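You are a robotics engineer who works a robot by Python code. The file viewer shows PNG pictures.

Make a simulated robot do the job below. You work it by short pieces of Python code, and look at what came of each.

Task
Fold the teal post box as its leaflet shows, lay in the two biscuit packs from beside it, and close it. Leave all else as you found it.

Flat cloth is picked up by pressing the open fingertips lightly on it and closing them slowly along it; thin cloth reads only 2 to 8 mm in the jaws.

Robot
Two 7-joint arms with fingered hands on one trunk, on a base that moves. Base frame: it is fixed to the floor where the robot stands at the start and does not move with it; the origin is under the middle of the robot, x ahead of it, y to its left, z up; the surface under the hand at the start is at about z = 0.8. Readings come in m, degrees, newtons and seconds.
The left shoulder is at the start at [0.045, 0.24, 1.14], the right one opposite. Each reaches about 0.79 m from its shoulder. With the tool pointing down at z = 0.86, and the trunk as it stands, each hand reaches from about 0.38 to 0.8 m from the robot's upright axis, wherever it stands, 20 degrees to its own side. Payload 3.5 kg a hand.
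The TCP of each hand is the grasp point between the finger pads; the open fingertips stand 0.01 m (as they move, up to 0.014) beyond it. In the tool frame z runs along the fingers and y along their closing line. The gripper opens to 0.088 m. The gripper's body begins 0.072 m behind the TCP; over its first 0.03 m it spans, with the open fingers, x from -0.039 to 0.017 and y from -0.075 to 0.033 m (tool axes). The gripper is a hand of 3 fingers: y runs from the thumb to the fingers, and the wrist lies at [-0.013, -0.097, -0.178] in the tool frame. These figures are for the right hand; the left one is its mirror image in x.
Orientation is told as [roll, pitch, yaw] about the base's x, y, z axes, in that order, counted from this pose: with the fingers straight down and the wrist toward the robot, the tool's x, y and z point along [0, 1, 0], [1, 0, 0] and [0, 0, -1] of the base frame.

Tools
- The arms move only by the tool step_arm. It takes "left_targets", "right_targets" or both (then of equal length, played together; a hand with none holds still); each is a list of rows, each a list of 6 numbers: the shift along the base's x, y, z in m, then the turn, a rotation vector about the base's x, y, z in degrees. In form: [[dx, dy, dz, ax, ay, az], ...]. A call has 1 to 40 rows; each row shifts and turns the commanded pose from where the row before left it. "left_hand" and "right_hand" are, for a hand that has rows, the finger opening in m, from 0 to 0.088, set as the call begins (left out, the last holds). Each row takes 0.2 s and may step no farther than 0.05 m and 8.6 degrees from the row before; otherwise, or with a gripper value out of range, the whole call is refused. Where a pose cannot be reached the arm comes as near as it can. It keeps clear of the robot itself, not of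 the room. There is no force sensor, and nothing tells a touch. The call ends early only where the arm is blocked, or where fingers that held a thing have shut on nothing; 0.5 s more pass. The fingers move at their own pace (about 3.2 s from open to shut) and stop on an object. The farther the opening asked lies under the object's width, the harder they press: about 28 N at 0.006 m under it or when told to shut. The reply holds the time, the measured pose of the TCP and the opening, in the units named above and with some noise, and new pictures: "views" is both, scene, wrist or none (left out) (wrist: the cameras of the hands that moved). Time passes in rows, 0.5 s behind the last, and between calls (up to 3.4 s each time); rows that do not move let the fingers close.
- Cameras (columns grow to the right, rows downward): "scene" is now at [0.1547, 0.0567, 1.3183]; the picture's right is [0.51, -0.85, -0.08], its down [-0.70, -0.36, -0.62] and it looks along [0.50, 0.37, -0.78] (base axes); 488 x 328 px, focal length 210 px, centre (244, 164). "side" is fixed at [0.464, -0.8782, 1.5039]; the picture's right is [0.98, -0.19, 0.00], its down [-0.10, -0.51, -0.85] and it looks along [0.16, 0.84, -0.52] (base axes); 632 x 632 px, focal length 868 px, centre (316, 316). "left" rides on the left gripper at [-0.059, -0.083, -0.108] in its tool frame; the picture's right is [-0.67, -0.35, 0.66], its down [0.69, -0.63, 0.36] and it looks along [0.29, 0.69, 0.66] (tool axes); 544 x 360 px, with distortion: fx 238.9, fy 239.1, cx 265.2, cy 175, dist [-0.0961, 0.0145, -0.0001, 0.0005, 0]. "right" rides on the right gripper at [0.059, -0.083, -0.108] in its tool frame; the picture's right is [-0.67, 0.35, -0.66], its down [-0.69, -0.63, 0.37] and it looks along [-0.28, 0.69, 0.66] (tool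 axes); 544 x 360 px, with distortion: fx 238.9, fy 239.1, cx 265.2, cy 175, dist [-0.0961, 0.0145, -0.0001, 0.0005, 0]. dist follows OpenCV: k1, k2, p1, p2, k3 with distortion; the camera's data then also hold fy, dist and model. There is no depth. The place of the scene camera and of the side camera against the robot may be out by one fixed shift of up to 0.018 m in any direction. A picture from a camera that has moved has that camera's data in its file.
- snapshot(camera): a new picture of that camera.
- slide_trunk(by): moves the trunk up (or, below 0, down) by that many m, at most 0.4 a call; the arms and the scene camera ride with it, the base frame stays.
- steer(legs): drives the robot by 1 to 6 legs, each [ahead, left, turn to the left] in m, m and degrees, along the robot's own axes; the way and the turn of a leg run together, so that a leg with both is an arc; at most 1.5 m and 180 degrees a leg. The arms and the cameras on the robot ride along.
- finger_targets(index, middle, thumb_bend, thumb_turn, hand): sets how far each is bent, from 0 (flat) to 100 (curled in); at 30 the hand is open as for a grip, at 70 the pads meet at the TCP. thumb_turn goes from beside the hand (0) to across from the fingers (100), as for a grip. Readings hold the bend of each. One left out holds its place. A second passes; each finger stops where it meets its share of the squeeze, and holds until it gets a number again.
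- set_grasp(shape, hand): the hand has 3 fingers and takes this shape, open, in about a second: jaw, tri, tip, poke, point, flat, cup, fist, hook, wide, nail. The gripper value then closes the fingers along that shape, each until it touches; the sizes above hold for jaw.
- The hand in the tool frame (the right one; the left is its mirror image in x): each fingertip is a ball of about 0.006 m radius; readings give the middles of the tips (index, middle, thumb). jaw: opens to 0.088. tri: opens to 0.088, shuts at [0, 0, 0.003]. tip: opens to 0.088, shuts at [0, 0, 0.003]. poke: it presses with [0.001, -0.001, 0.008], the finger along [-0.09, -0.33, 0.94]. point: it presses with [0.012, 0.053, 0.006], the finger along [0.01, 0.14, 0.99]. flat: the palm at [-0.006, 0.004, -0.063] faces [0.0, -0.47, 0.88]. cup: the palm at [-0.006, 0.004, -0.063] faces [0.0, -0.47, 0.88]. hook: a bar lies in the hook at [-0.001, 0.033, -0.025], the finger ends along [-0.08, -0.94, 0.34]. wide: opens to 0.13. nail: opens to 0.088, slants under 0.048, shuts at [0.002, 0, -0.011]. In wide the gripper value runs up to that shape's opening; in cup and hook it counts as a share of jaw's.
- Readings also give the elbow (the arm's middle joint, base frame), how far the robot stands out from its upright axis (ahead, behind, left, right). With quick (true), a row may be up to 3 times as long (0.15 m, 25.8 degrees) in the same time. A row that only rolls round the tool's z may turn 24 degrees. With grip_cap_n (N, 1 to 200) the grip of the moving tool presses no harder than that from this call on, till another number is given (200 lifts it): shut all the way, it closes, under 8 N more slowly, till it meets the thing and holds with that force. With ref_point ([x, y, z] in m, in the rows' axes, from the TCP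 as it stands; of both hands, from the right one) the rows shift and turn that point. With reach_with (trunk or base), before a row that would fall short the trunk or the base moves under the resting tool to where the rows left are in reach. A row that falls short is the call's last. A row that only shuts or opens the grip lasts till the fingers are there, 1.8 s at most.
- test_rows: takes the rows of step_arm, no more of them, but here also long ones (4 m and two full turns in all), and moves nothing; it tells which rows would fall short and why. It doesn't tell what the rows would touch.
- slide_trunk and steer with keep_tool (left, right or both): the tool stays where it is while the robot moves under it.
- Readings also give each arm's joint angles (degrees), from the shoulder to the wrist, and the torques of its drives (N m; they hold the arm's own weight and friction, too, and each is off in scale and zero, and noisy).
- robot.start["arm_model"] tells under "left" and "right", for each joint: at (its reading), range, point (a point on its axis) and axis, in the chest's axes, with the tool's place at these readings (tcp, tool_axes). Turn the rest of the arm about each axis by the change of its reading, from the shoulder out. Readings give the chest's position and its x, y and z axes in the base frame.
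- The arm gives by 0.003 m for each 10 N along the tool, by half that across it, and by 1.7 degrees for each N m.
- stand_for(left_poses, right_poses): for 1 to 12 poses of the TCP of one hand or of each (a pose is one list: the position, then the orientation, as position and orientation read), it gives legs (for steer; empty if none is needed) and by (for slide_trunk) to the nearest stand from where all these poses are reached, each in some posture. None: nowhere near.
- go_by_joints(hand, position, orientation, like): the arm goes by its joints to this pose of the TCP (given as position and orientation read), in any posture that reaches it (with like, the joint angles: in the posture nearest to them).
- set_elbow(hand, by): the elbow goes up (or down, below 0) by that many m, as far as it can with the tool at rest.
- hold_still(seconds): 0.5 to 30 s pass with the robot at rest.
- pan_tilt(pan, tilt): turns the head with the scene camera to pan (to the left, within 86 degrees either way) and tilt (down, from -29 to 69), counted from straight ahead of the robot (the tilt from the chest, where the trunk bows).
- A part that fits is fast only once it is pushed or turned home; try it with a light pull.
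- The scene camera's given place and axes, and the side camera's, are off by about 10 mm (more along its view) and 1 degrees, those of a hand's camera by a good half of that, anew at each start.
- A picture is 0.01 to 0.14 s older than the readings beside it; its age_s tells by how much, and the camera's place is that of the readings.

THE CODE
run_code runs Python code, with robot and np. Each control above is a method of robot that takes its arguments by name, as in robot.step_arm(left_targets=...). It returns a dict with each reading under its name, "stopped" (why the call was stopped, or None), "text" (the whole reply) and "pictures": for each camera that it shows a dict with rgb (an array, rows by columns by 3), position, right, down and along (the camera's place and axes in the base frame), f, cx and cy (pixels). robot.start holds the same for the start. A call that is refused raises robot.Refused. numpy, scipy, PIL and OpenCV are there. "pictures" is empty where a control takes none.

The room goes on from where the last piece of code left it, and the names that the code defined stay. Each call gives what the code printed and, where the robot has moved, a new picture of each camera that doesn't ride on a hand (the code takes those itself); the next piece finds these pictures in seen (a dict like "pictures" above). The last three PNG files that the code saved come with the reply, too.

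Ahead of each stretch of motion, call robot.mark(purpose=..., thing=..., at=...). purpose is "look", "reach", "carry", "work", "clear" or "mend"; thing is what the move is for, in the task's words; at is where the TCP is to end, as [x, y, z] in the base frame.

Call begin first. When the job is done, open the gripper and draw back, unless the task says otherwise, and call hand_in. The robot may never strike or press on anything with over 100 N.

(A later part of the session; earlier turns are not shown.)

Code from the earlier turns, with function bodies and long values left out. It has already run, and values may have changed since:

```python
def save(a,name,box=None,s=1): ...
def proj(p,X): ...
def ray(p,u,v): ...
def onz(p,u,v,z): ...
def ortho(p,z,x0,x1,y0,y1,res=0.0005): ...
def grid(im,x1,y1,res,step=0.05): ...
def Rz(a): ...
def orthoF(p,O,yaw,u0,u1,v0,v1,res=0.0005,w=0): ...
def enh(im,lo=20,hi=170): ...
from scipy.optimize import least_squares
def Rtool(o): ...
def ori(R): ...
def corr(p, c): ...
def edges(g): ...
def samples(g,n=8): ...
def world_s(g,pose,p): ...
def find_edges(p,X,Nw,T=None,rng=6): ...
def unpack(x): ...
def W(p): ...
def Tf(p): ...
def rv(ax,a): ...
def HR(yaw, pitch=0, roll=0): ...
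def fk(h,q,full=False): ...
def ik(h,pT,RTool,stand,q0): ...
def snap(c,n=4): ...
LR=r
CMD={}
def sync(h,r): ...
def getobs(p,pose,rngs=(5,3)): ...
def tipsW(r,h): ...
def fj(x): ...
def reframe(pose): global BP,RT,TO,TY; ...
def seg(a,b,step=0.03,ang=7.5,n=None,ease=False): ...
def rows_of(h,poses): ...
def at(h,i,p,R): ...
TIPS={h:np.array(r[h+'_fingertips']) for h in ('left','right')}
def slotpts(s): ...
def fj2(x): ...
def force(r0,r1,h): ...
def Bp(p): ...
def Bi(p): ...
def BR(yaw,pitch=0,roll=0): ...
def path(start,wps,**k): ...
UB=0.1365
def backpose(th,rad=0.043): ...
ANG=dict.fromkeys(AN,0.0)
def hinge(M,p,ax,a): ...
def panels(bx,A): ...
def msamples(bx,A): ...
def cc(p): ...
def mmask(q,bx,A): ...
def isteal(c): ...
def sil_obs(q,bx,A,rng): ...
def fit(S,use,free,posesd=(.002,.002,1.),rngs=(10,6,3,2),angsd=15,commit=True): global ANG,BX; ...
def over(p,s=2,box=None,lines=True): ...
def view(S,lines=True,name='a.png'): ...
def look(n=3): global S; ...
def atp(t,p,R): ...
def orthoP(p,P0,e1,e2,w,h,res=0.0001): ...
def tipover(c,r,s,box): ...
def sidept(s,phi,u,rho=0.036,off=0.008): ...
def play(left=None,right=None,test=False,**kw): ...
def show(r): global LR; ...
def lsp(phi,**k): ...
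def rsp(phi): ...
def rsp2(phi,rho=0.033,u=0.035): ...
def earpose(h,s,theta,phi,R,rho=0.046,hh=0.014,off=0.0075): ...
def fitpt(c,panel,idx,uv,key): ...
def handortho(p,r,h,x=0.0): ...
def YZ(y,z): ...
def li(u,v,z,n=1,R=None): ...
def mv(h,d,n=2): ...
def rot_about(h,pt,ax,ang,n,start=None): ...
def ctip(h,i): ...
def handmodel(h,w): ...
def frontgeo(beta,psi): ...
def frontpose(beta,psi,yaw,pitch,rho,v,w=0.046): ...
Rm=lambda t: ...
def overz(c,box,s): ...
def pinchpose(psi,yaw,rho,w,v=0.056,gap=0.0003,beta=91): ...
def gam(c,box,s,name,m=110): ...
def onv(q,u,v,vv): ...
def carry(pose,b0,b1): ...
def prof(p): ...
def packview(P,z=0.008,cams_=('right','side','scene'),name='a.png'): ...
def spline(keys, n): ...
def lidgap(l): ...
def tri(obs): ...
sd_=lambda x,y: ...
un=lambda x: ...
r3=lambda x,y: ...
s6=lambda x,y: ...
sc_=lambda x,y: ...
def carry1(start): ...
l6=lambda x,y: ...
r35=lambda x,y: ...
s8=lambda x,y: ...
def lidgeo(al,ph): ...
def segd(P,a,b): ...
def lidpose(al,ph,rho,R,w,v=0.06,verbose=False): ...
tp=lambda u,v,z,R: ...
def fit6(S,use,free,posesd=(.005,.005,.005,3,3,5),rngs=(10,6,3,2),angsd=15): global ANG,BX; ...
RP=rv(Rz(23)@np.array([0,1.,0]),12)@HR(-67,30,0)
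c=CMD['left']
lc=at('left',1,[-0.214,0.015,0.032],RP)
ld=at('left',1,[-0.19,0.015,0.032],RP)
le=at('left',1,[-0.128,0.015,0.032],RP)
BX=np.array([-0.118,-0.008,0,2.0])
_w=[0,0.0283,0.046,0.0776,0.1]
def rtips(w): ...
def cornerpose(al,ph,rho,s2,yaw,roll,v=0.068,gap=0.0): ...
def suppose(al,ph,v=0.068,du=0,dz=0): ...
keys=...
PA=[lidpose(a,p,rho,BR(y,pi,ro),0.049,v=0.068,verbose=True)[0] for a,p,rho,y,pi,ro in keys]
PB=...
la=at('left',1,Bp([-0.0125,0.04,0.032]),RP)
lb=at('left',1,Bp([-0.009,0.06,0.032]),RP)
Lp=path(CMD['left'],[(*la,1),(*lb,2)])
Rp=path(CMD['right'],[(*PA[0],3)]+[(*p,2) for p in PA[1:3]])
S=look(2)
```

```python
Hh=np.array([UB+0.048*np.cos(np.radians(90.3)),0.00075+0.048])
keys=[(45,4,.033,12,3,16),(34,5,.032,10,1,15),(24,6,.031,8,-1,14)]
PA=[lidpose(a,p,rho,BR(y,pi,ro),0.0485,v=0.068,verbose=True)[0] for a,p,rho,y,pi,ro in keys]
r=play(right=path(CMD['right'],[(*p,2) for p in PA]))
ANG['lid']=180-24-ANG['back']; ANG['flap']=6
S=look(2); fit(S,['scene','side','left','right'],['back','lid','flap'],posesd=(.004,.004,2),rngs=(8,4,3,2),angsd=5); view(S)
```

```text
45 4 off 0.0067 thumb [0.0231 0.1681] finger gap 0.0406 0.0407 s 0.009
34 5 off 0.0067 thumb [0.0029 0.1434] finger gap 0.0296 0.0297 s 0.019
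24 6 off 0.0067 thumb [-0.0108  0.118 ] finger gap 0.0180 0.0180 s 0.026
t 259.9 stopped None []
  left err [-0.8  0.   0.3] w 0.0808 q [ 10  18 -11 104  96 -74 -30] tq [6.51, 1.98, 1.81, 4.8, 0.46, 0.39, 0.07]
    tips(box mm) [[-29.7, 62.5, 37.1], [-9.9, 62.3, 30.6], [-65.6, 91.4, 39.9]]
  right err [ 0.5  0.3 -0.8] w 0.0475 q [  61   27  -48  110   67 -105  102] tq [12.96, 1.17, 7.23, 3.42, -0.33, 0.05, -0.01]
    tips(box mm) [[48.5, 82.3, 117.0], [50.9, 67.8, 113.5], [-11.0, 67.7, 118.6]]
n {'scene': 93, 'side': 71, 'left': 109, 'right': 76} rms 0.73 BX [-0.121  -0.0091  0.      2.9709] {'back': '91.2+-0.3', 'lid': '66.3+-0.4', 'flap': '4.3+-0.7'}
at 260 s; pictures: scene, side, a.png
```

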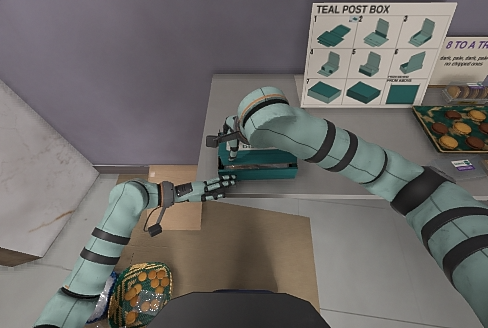

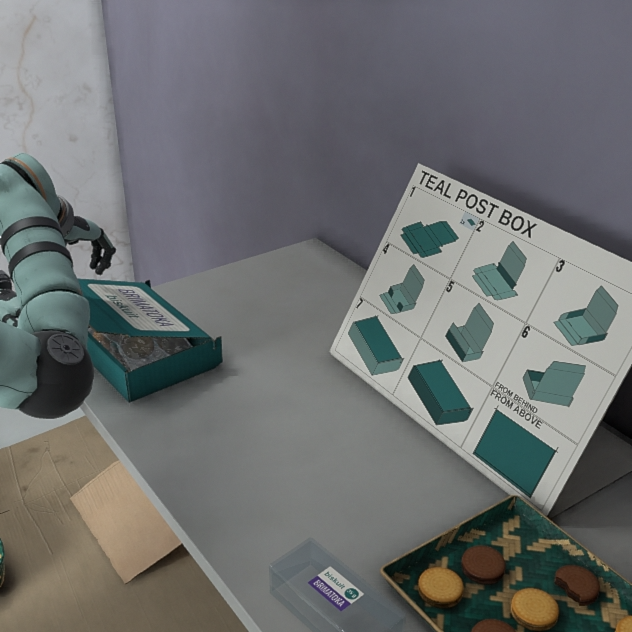

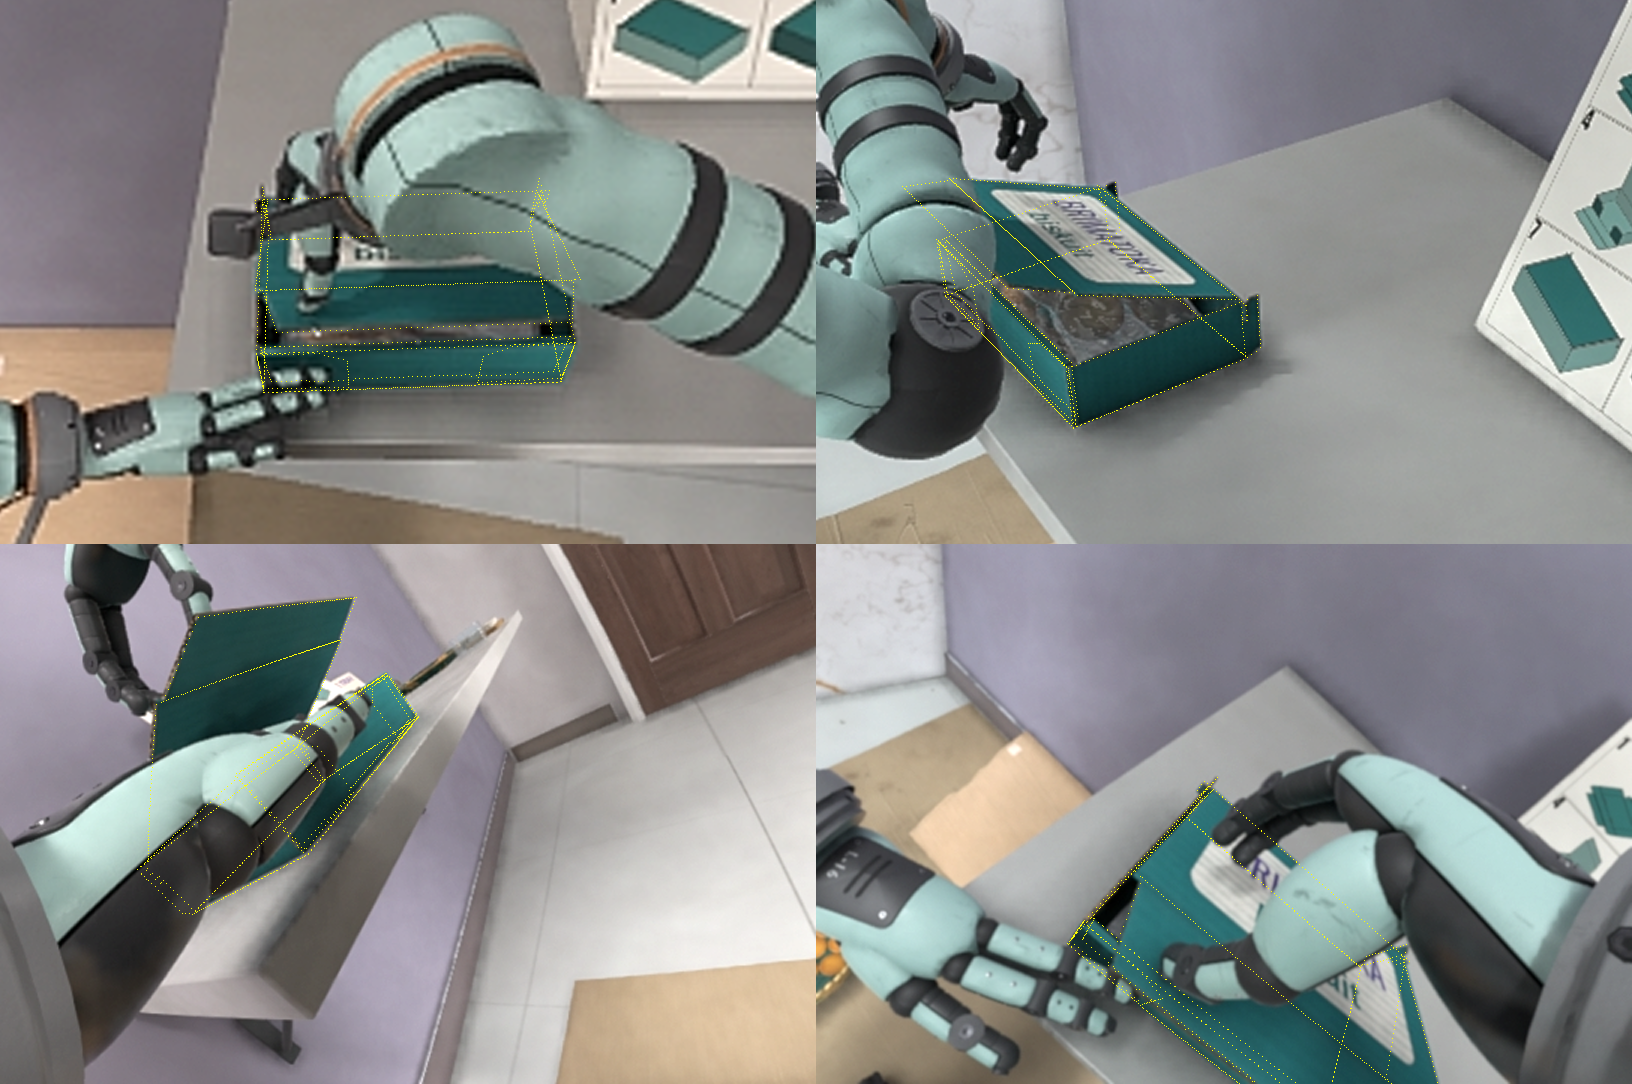

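```python
Hh=np.array([UB+0.048*np.cos(np.radians(90.9)),0.00075+0.048])
s0=suppose(23,5,dz=-0.001); Rm=seg(CMD['left'],s0,n=3)
la=at('left',1,Bp([-0.017,0.061,0.045]),RP); lb=at('left',1,Bp([-0.014,0.061,0.068]),Rm[0][1]); lc=at('left',0,Bp([0.016,0.068,0.081]),s0[1])
Lp=path(CMD['left'],[(*la,1),(*lb,2),(*lc,3),(*s0,1)])
robot.mark(purpose='reach',thing='tuck flap of the lid',at=W(s0[0]).tolist())
r=play(left=Lp)
S=look(2); fit(S,['scene','side','left','right'],['back','lid','flap'],posesd=(.004,.004,2),rngs=(8,4,3,2),angsd=5); view(S)
```

```text
t 261.9 stopped None []
  left err [-0.4 -0.7  2.4] w 0.0808 q [ 29  22 -13  78 133 -91 -27] tq [11.16, 3.78, 3.08, 4.37, 0.73, 0.47, 0.03]
    tips(box mm) [[17.3, 67.3, 89.1], [35.6, 58.7, 82.8], [-8.6, 105.2, 94.2]]
  right err [-0.   0.4 -0.3] w 0.0471 q [  61   26  -48  110   67 -106  102] tq [13.12, 0.96, 6.57, 2.36, -0.2, 0.07, -0.09]
    tips(box mm) [[48.1, 81.8, 117.4], [50.5, 67.3, 113.9], [-11.4, 67.4, 119.1]]
n {'scene': 97, 'side': 74, 'left': 119, 'right': 77} rms 0.68 BX [-0.1209 -0.0093  0.      2.9782] {'back': '91.1+-0.2', 'lid': '66.4+-0.3', 'flap': '5.3+-0.8'}
at 262 s; pictures: scene, side, a.png
```

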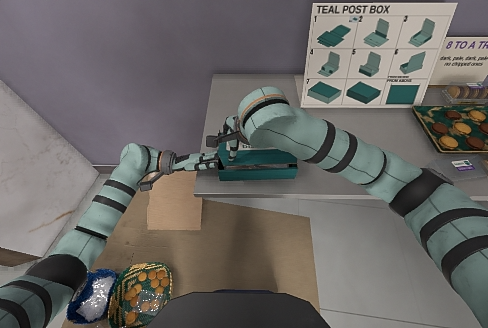

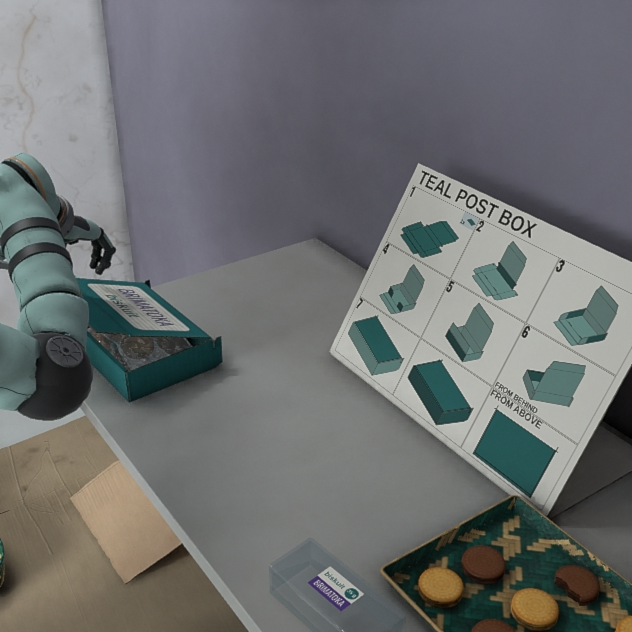

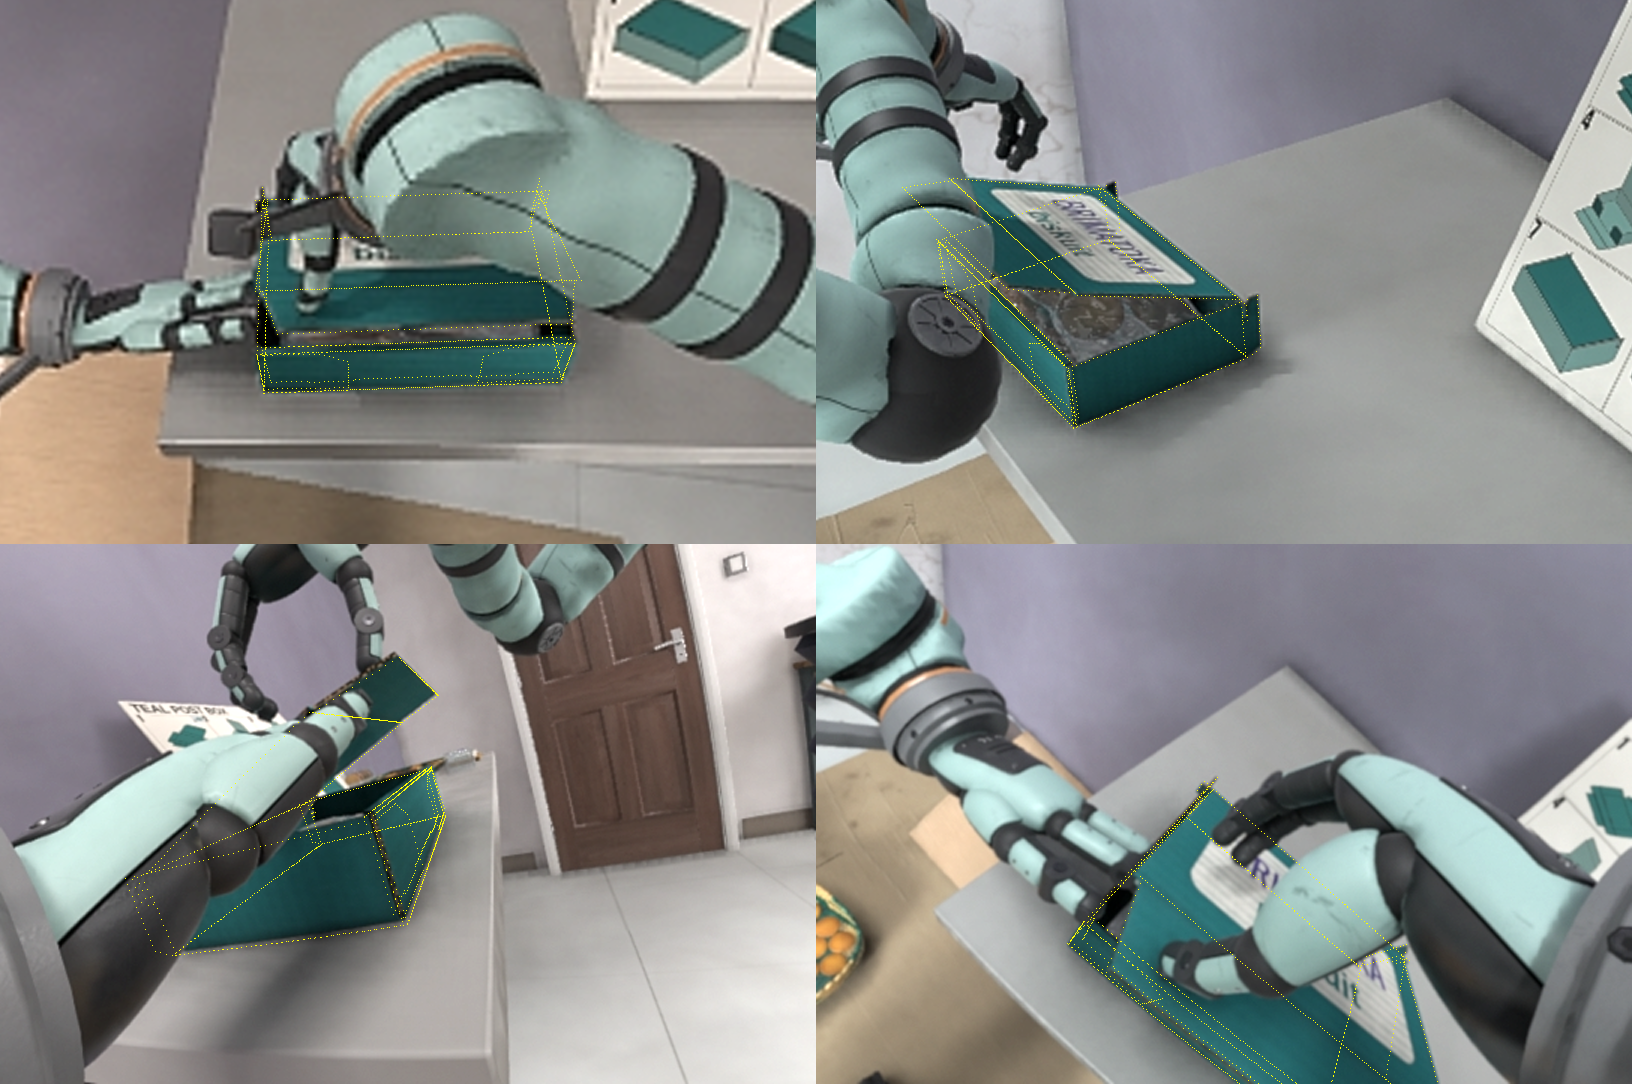

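```python
b1,w1=cornerpose(23,40,.030,.03,8,14); b2,w2=cornerpose(23,70,.027,.03,8,11)
robot.mark(purpose='work',thing='tuck flap of the lid',at=W(b2[0]).tolist())
r0=LR
r=play(right=seg(CMD['right'],b1,n=3))
r=play(right=seg(b1,b2,n=3),right_hand=round(w2,4))
print(force(r0,r,'right'),force(r0,r,'left'))
ANG['flap']=66
S=look(2); fit(S,['scene','side','left','right'],['back','lid','flap'],posesd=(.004,.004,2),rngs=(8,4,3,2),angsd=8); view(S)
```

```text
23 40 pitch -0.5 w 0.0472 thumb [-0.0155  0.0976] finger [0.0455 0.0947]
23 70 pitch 13.0 w 0.0411 thumb [-0.0082  0.0848] finger [0.0455 0.0947]
t 263.3 stopped None []
  left err [-0.3  0.5 -0.3] w 0.0808 q [ 29  22 -13  78 133 -91 -27] tq [12.57, 3.53, 4.09, 6.09, 1.73, 0.98, 0.08]
    tips(box mm) [[16.2, 69.0, 84.2], [35.8, 60.5, 80.0], [-8.4, 106.2, 91.4]]
  right err [0.6 0.1 2.3] w 0.0469 q [  58   26  -49  111   63 -104  101] tq [9.63, 1.14, 4.56, 1.95, 0.26, -0.17, -0.11]
    tips(box mm) [[44.5, 82.0, 100.1], [47.8, 68.1, 97.1], [-13.8, 68.4, 100.3]]
t 265.1 stopped None []
  left err [-0.3  1.6  1.1] w 0.0 q [ 29  22 -13  77 133 -91 -26] tq [13.6, 2.44, 3.36, 7.49, 2.36, 0.75, -0.12]
    tips(box mm) [[21.6, 68.8, 88.3], [37.3, 61.6, 81.2], [-7.6, 107.3, 92.8]]
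  right err [-0.2  0.7  3.3] w 0.0247 q [  54   26  -54  116   43 -102  104] tq [8.25, 0.82, 4.01, -0.16, 0.23, -0.01, -0.11]
    tips(box mm) [[29.8, 76.9, 99.7], [36.5, 64.5, 97.3], [10.0, 71.4, 96.3]]
[ 3.5  2.3 -9.6] [-3.3 -1.2  7.5]
n {'scene': 97, 'side': 99, 'left': 106, 'right': 58} rms 0.67 BX [-0.1127 -0.009   0.      4.3105] {'back': '90.9+-0.3', 'lid': '68.5+-0.3', 'flap': '58.2+-0.5'}
at 266 s; pictures: scene, side, a.png
```

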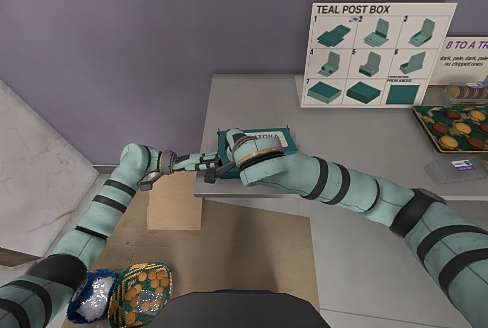

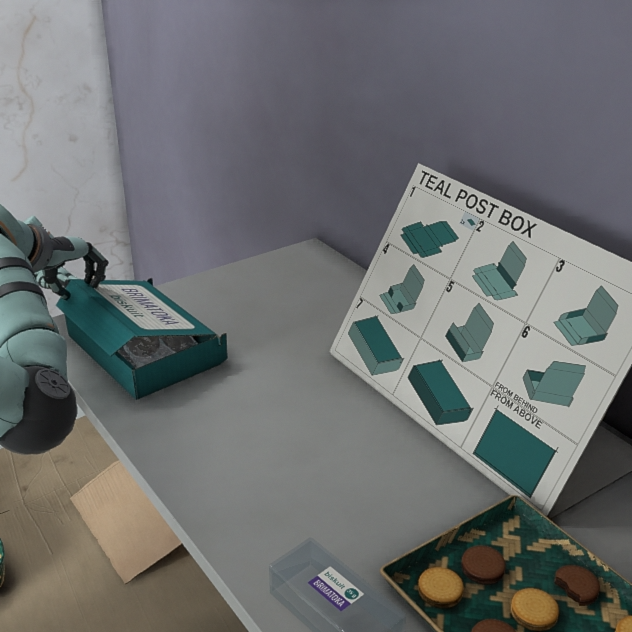

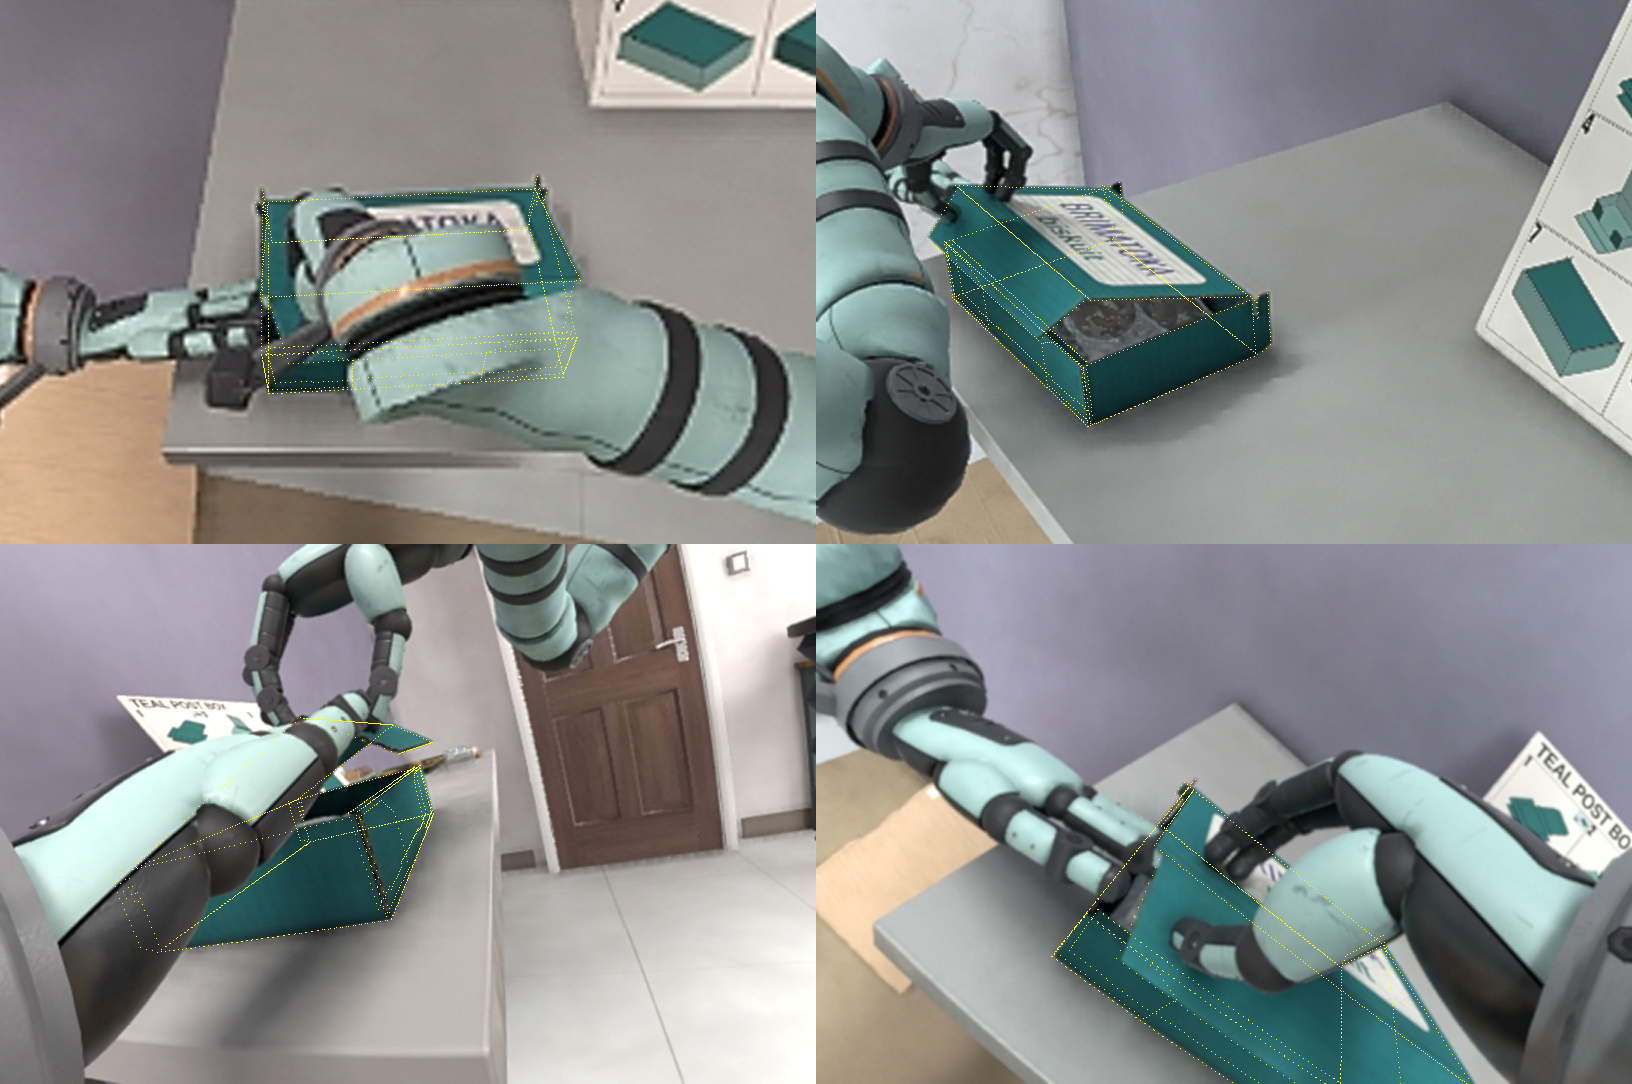

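```python
import re,ast
def nowtips():
    t=robot.test_rows(left_targets=[[0]*6],right_targets=[[0]*6]); o={}
    for l in t['text'].split('\n'):
        if 'fingertips' in l: o[l.split()[0]]=Bi(Tf(np.array(ast.literal_eval(l.split(': ')[1]))))
    return o
def rep():
    o=nowtips(); al=180-ANG['back']-ANG['lid']; K,d,n,f,m=lidgeo(al,ANG['flap']); print('alpha %.1f phi %.1f'%(al,ANG['flap']),'K',K.round(4),'tip',(K+0.0422*f).round(4))
    for h in o:
        for nm,p in zip(('index','middle','thumb'),o[h]):
            x=p[[0,2]]-K; print(' ',h,nm,(p*1000).round(1),'lid s,n',(np.array([-x@d,x@n])*1000).round(1),'flap rho,m',(np.array([x@f,x@m])*1000).round(1))
rep()
S=look(4)
gam('right',(150,130,380,330),6,'a.png',220); gam('side',(20,220,180,400),7,'b.png',200); gam('left',(150,40,320,260),6,'c.png',220)
```

```text
alpha 20.5 phi 58.2 K [0.0131 0.0947] tip [-0.0203  0.0689]
  left index [12.4 69.2 90.7] lid s,n [ 0.8 -3.9] flap rho,m [ 2.9 -2.7]
  left middle [28.4 60.9 81.7] lid s,n [18.9 -6.7] flap rho,m [ -4.2 -19.6]
  left thumb [-14.2 106.9  93.7] lid s,n [-25.2 -10.4] flap rho,m [22.1 15.9]
  right index [31.4 77.4 95.7] lid s,n [16.8  7.4] flap rho,m [-15.1 -10.3]
  right middle [34.2 63.5 93.7] lid s,n [20.2  6.6] flap rho,m [-16.2 -13.7]
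  right thumb [-8.6 70.1 87.7] lid s,n [-17.8 -14.1] flap rho,m [21.4  7.8]
at 266 s; pictures: scene, side, a.png, b.png, c.png
```

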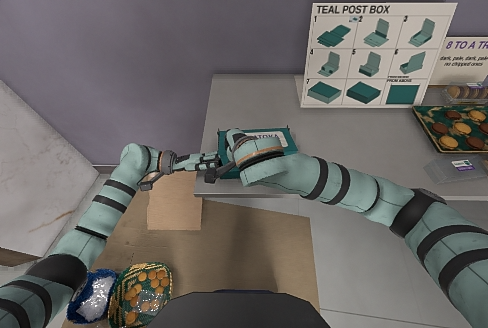

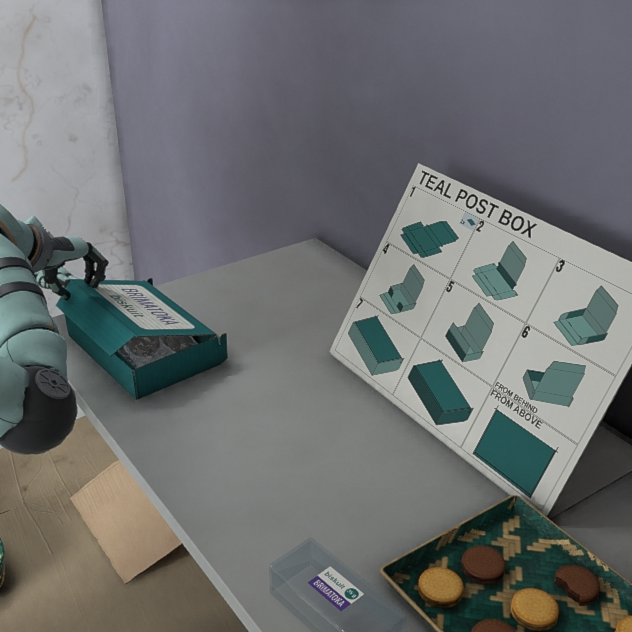

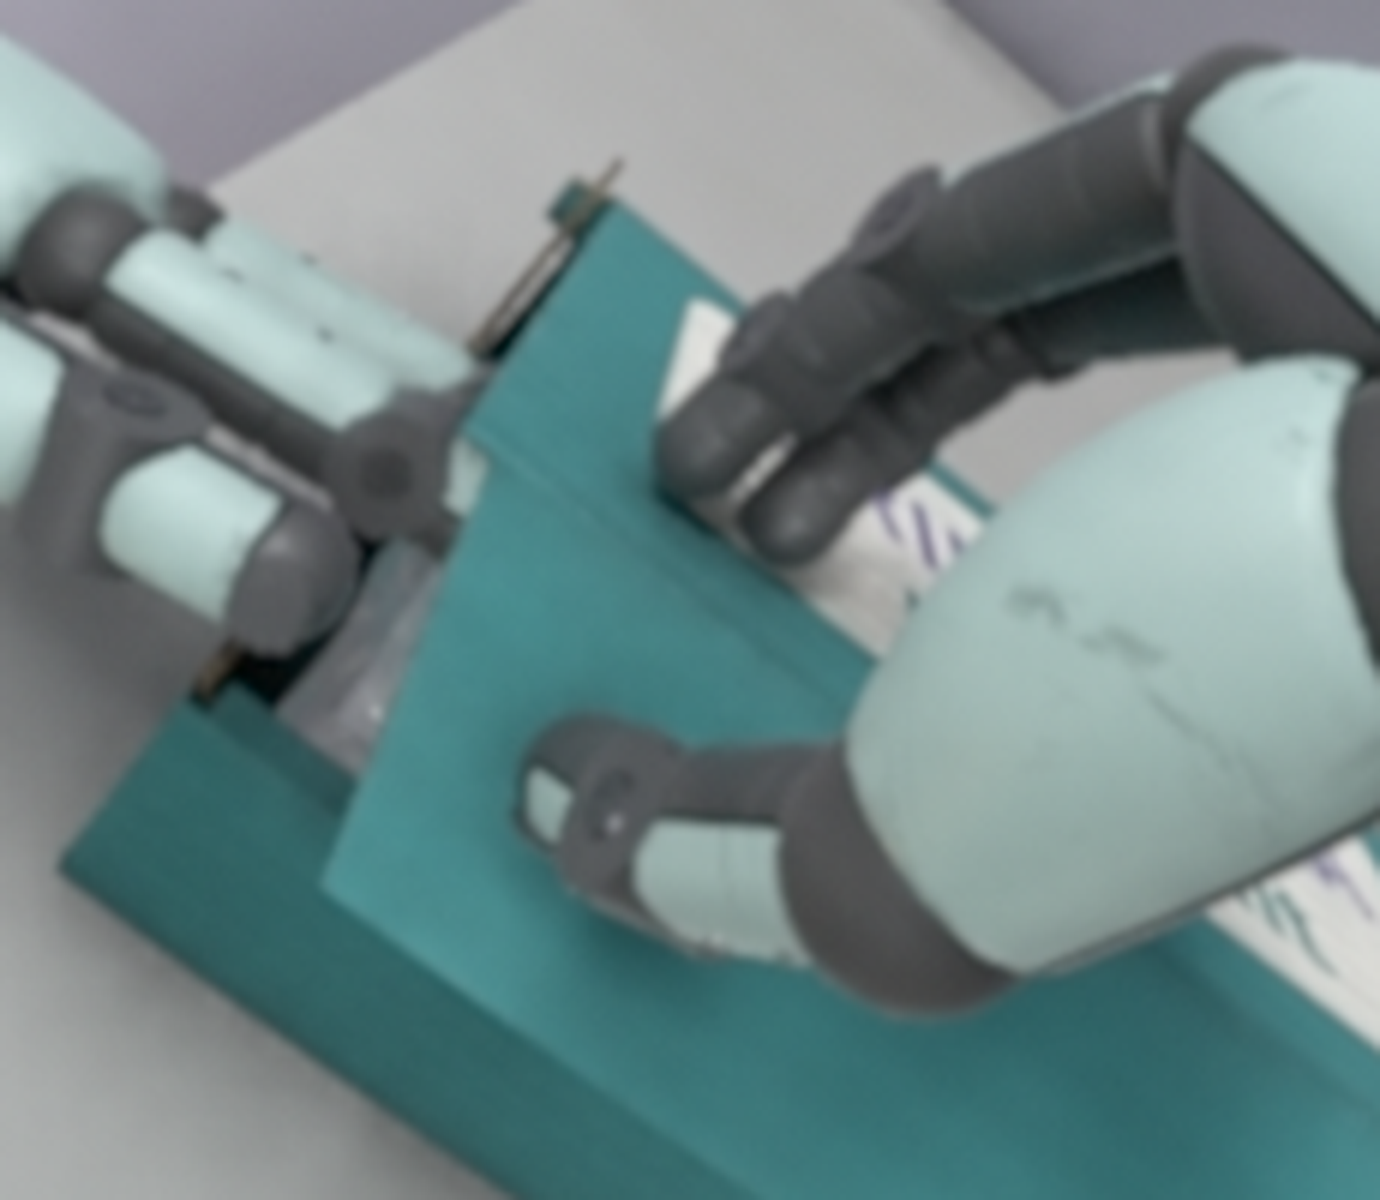

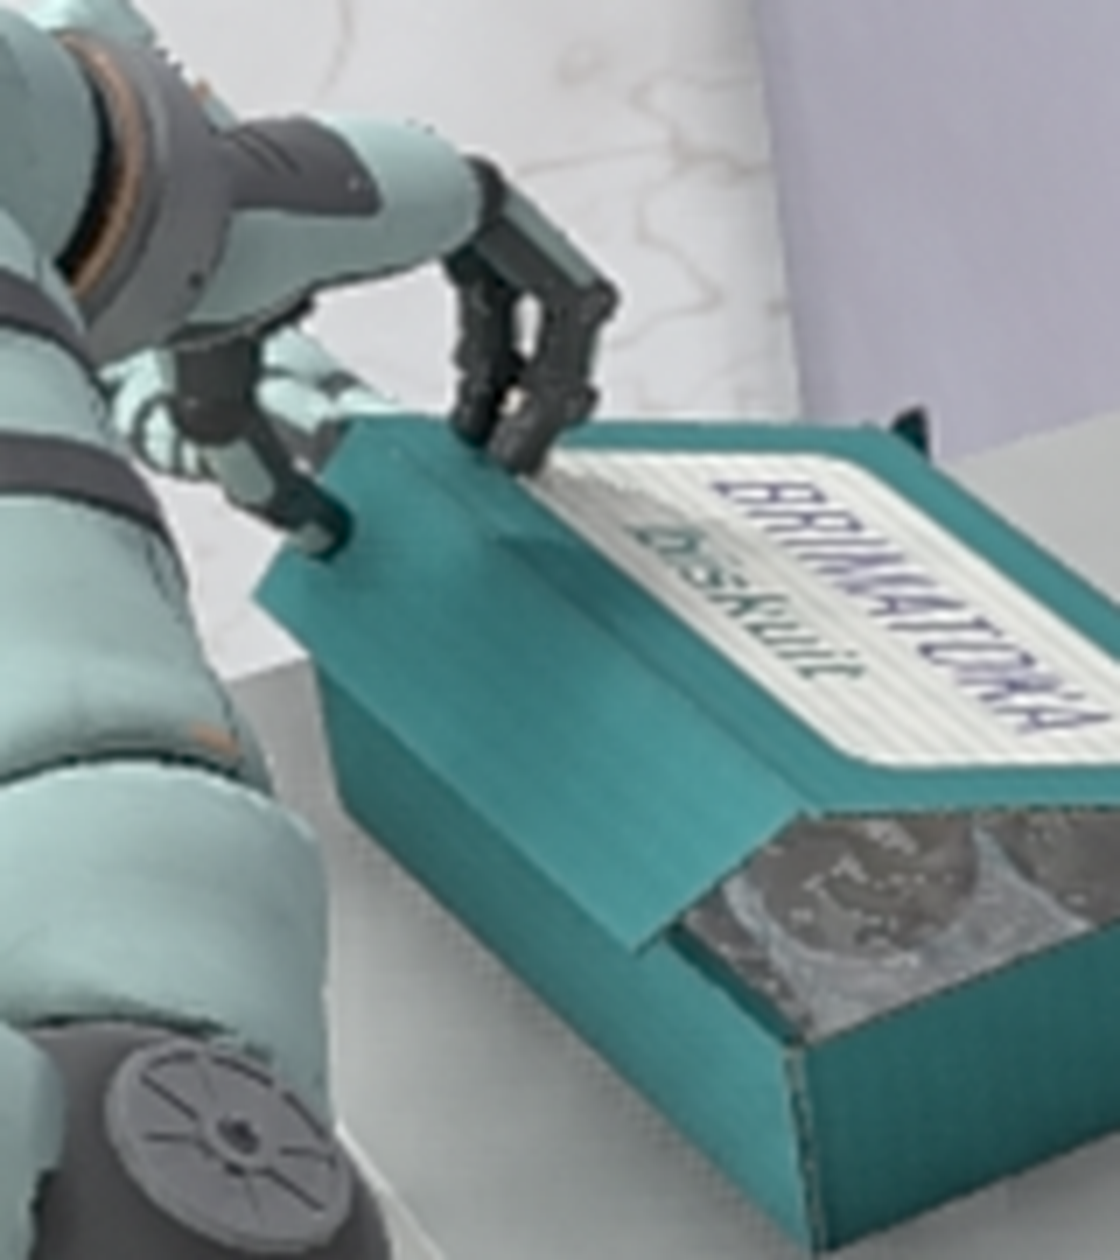

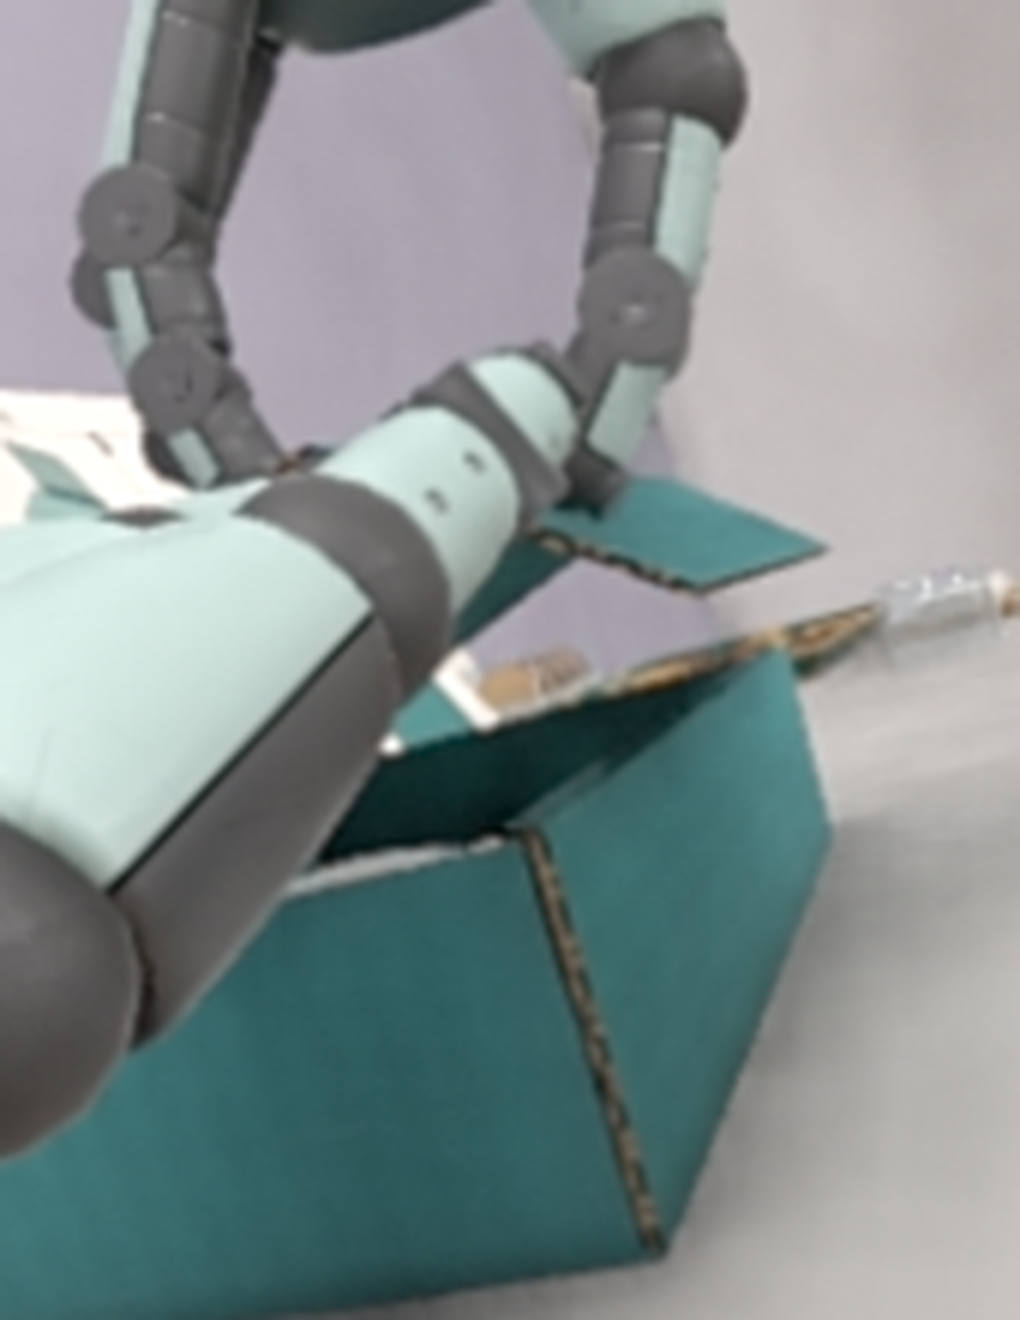

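```python
def cornerw(al,ph,rho,w,yaw,roll,v=0.068,gap=0.0,du=0.0):
    K,d,n,f,m=lidgeo(al,ph); t=K+rho*f+0.0067*m; T_=rtips(w)
    def e(x):
        R=HR(yaw,x[0],roll); rel=((T_[:2]-T_[2])@R.T)[:,[0,2]]+t
        return [(np.min((rel-K)@n)-0.007-gap)*1000]
    x=least_squares(e,[15]).x; R=BR(yaw,x[0],roll); print(al,ph,'pitch %.1f'%x[0],'thumb',t.round(4))
    return (Bp([t[0]+du,v,t[1]])-R@T_[2],R)
b3=cornerw(21.5,86,.023,0.041,6,10,v=0.069,gap=0.0005,du=0.002)
print(Bi(b3[0])-Bi(CMD['right'][0]))
r=play(right=seg(CMD['right'],b3,n=3),left=mv('left',[0,0,0.002],3))
print(force(r0,r,'right'),force(r0,r,'left'))
ANG['flap']=80
S=look(2); fit(S,['scene','side','left','right'],['back','lid','flap'],posesd=(.004,.004,2),rngs=(10,6,3,2),angsd=10); view(S); rep()
```

```text
21.5 86 pitch 14.3 thumb [-0.0021  0.0789]
[ 0.01443172  0.00019631 -0.00525064]
t 266.8 stopped None []
  left err [-1.6  0.9 -0.5] w 0.0807 q [ 29  22 -13  78 133 -91 -26] tq [13.85, 1.49, 4.21, 7.88, 2.87, 0.56, -0.23]
    tips(box mm) [[13.8, 70.1, 89.4], [29.5, 60.8, 81.6], [-14.4, 107.0, 93.2]]
  right err [-0.8  1.   4.3] w 0.0368 q [  55   25  -55  113   40 -100  103] tq [7.01, 1.85, 2.96, -2.18, 0.51, -0.24, -0.12]
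    tips(box mm) [[46.5, 77.3, 95.7], [49.1, 64.9, 94.0], [-0.5, 71.4, 83.9]]
[  6.5   2.6 -14.9] [-5.4 -0.8  9.5]
n {'scene': 99, 'side': 112, 'left': 110, 'right': 47} rms 0.7 BX [-0.1125 -0.0087  0.      4.4504] {'back': '89.3+-0.3', 'lid': '68.8+-0.3', 'flap': '80.8+-0.6'}
alpha 21.9 phi 80.8 K [0.0142 0.0977] tip [-0.0076  0.0616]
  left index [13.3 70.7 91.7] lid s,n [ 1.4 -5.9] flap rho,m [ 5.6 -2.3]
  left middle [29.7 60.9 84.7] lid s,n [19.1 -6.3] flap rho,m [  3.1 -19.9]
  left thumb [-14.1 106.6  95.7] lid s,n [-25.6 -12.4] flap rho,m [16.3 23.2]
  right index [47.  76.7 91.7] lid s,n [32.6  6.7] flap rho,m [-11.8 -31.1]
  right middle [50.3 63.6 89.7] lid s,n [36.4  6.1] flap rho,m [-11.8 -35. ]
  right thumb [ 0.3 69.6 79.7] lid s,n [ -6.2 -21.8] flap rho,m [22.6  2.6]
at 267 s; pictures: scene, side, a.png
```

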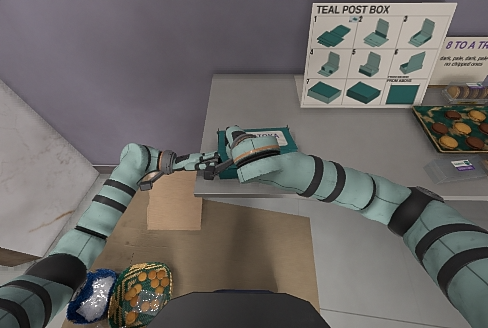

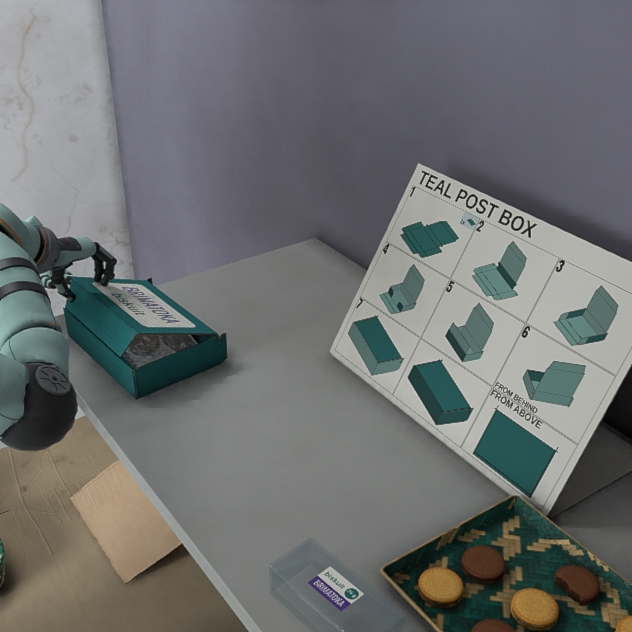

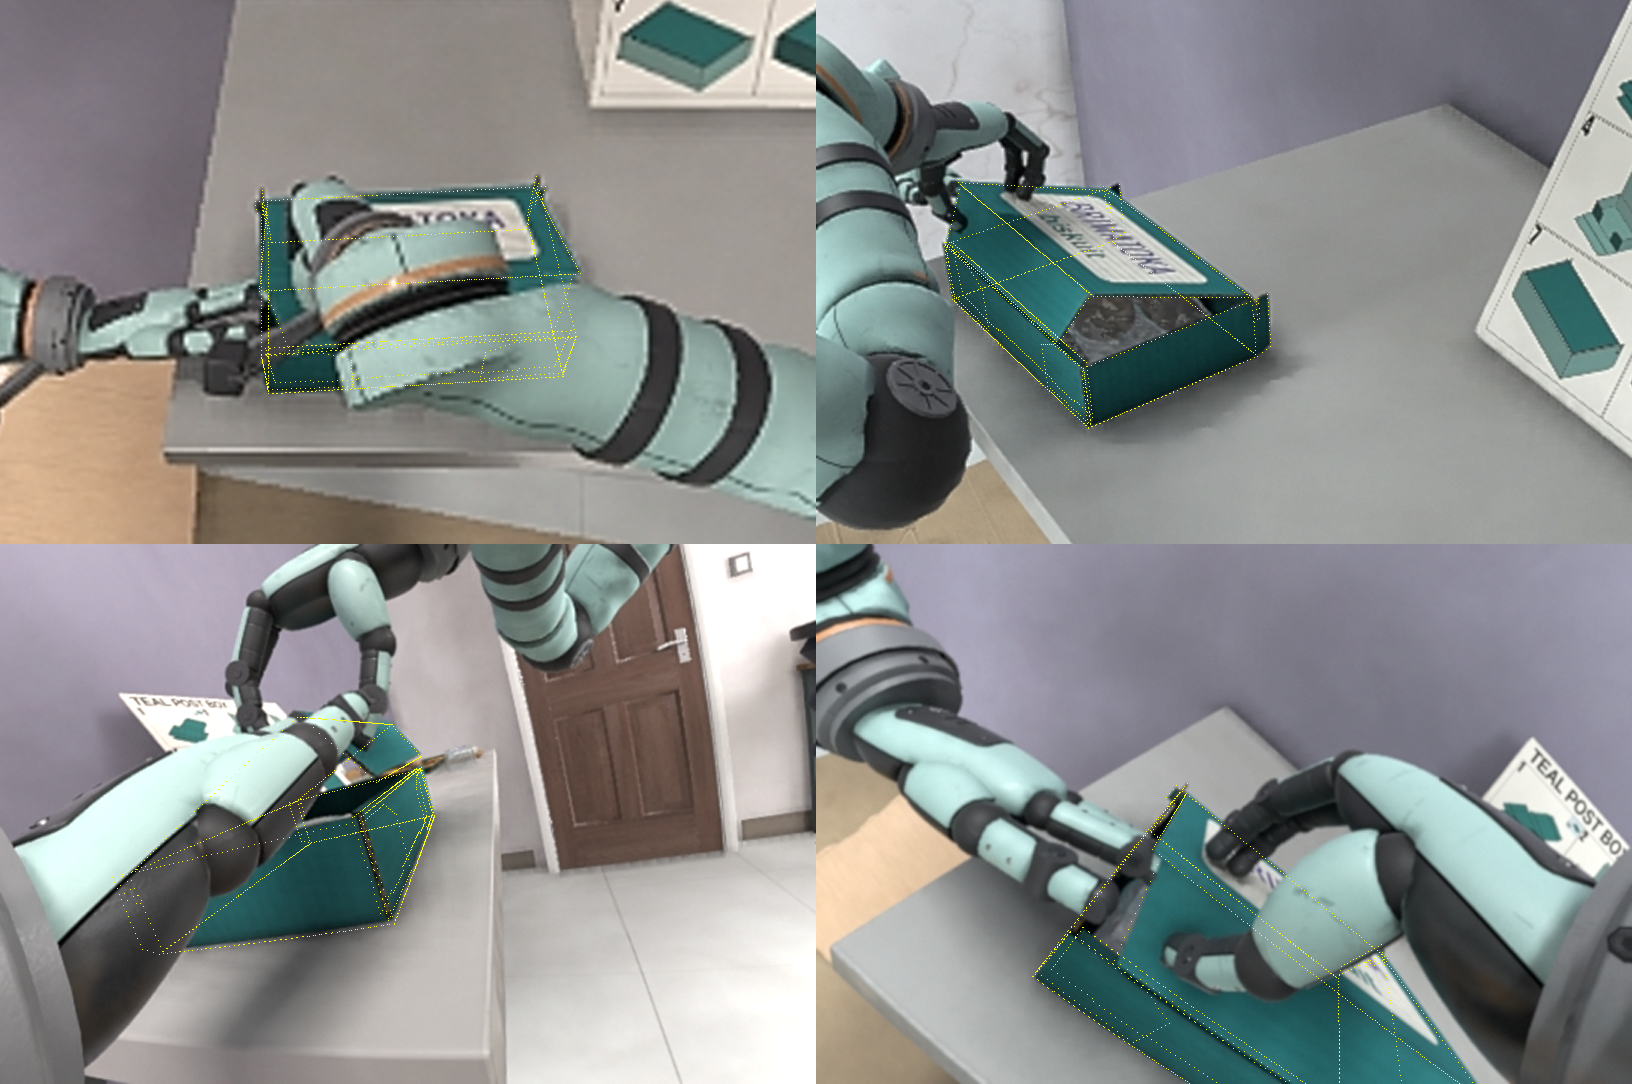

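```python
pt=Bp([0.0,0.07,0.08])
l=rot_about('right',pt,[0,-1,0],3,3); l=[(p+Rz(BX[3])@np.array([0.0085,0,-0.001])*(i+1)/3,R) for i,(p,R) in enumerate(l)]
r=play(right=l)
print(force(r0,r,'right'),force(r0,r,'left'))
ANG['flap']=100
S=look(3); fit(S,['scene','side','left','right'],['back','lid','flap'],posesd=(.004,.004,2),rngs=(10,6,3,2),angsd=10); view(S); rep()
save(overz('side',(40,260,180,400),8),'b.png'); save(overz('left',(200,110,310,220),10),'c.png')
```

```text
t 267.9 stopped None []
  left err [1.9 1.3 0.1] w 0.0 q [ 29  22 -13  78 133 -91 -26] tq [11.43, 2.48, 2.48, 7.07, 1.94, -0.31, -0.34]
    tips(box mm) [[17.4, 68.8, 88.8], [33.3, 60.9, 82.2], [-10.7, 107.0, 93.8]]
  right err [-1.6  1.1  2.7] w 0.0381 q [ 55  25 -56 112  36 -97 103] tq [10.34, 2.15, 7.12, -0.15, -1.38, -0.33, -0.14]
    tips(box mm) [[53.5, 77.0, 95.3], [56.1, 64.6, 93.7], [3.7, 71.0, 80.8]]
[ 9.   1.3 -3.7] [-8.2  0.2  4.9]
n {'scene': 106, 'side': 112, 'left': 76, 'right': 39} rms 0.78 BX [-0.1065 -0.0088  0.      8.3194] {'back': '87.6+-0.4', 'lid': '71.1+-0.4', 'flap': '94.4+-1.2'}
alpha 21.2 phi 94.4 K [0.0136 0.0962] tip [0.0014 0.0558]
  left index [11.1 68.9 93.7] lid s,n [-1.5 -3.2] flap rho,m [3.1 1.7]
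  left middle [27.8 59.7 84.7] lid s,n [17.3 -5.6] flap rho,m [  6.9 -16.9]
  left thumb [-12.8 108.3  95.7] lid s,n [-24.5 -10. ] flap rho,m [ 8.1 25.2]
  right index [54.2 74.  92.7] lid s,n [39.1 11.5] flap rho,m [ -8.4 -39.8]
  right middle [56.1 59.9 90.7] lid s,n [41.6 10.3] flap rho,m [ -7.1 -42.2]
  right thumb [ 3.6 70.  77.7] lid s,n [ -2.7 -20.9] flap rho,m [20.6  4.3]
at 269 s; pictures: scene, side, a.png, b.png, c.png
```

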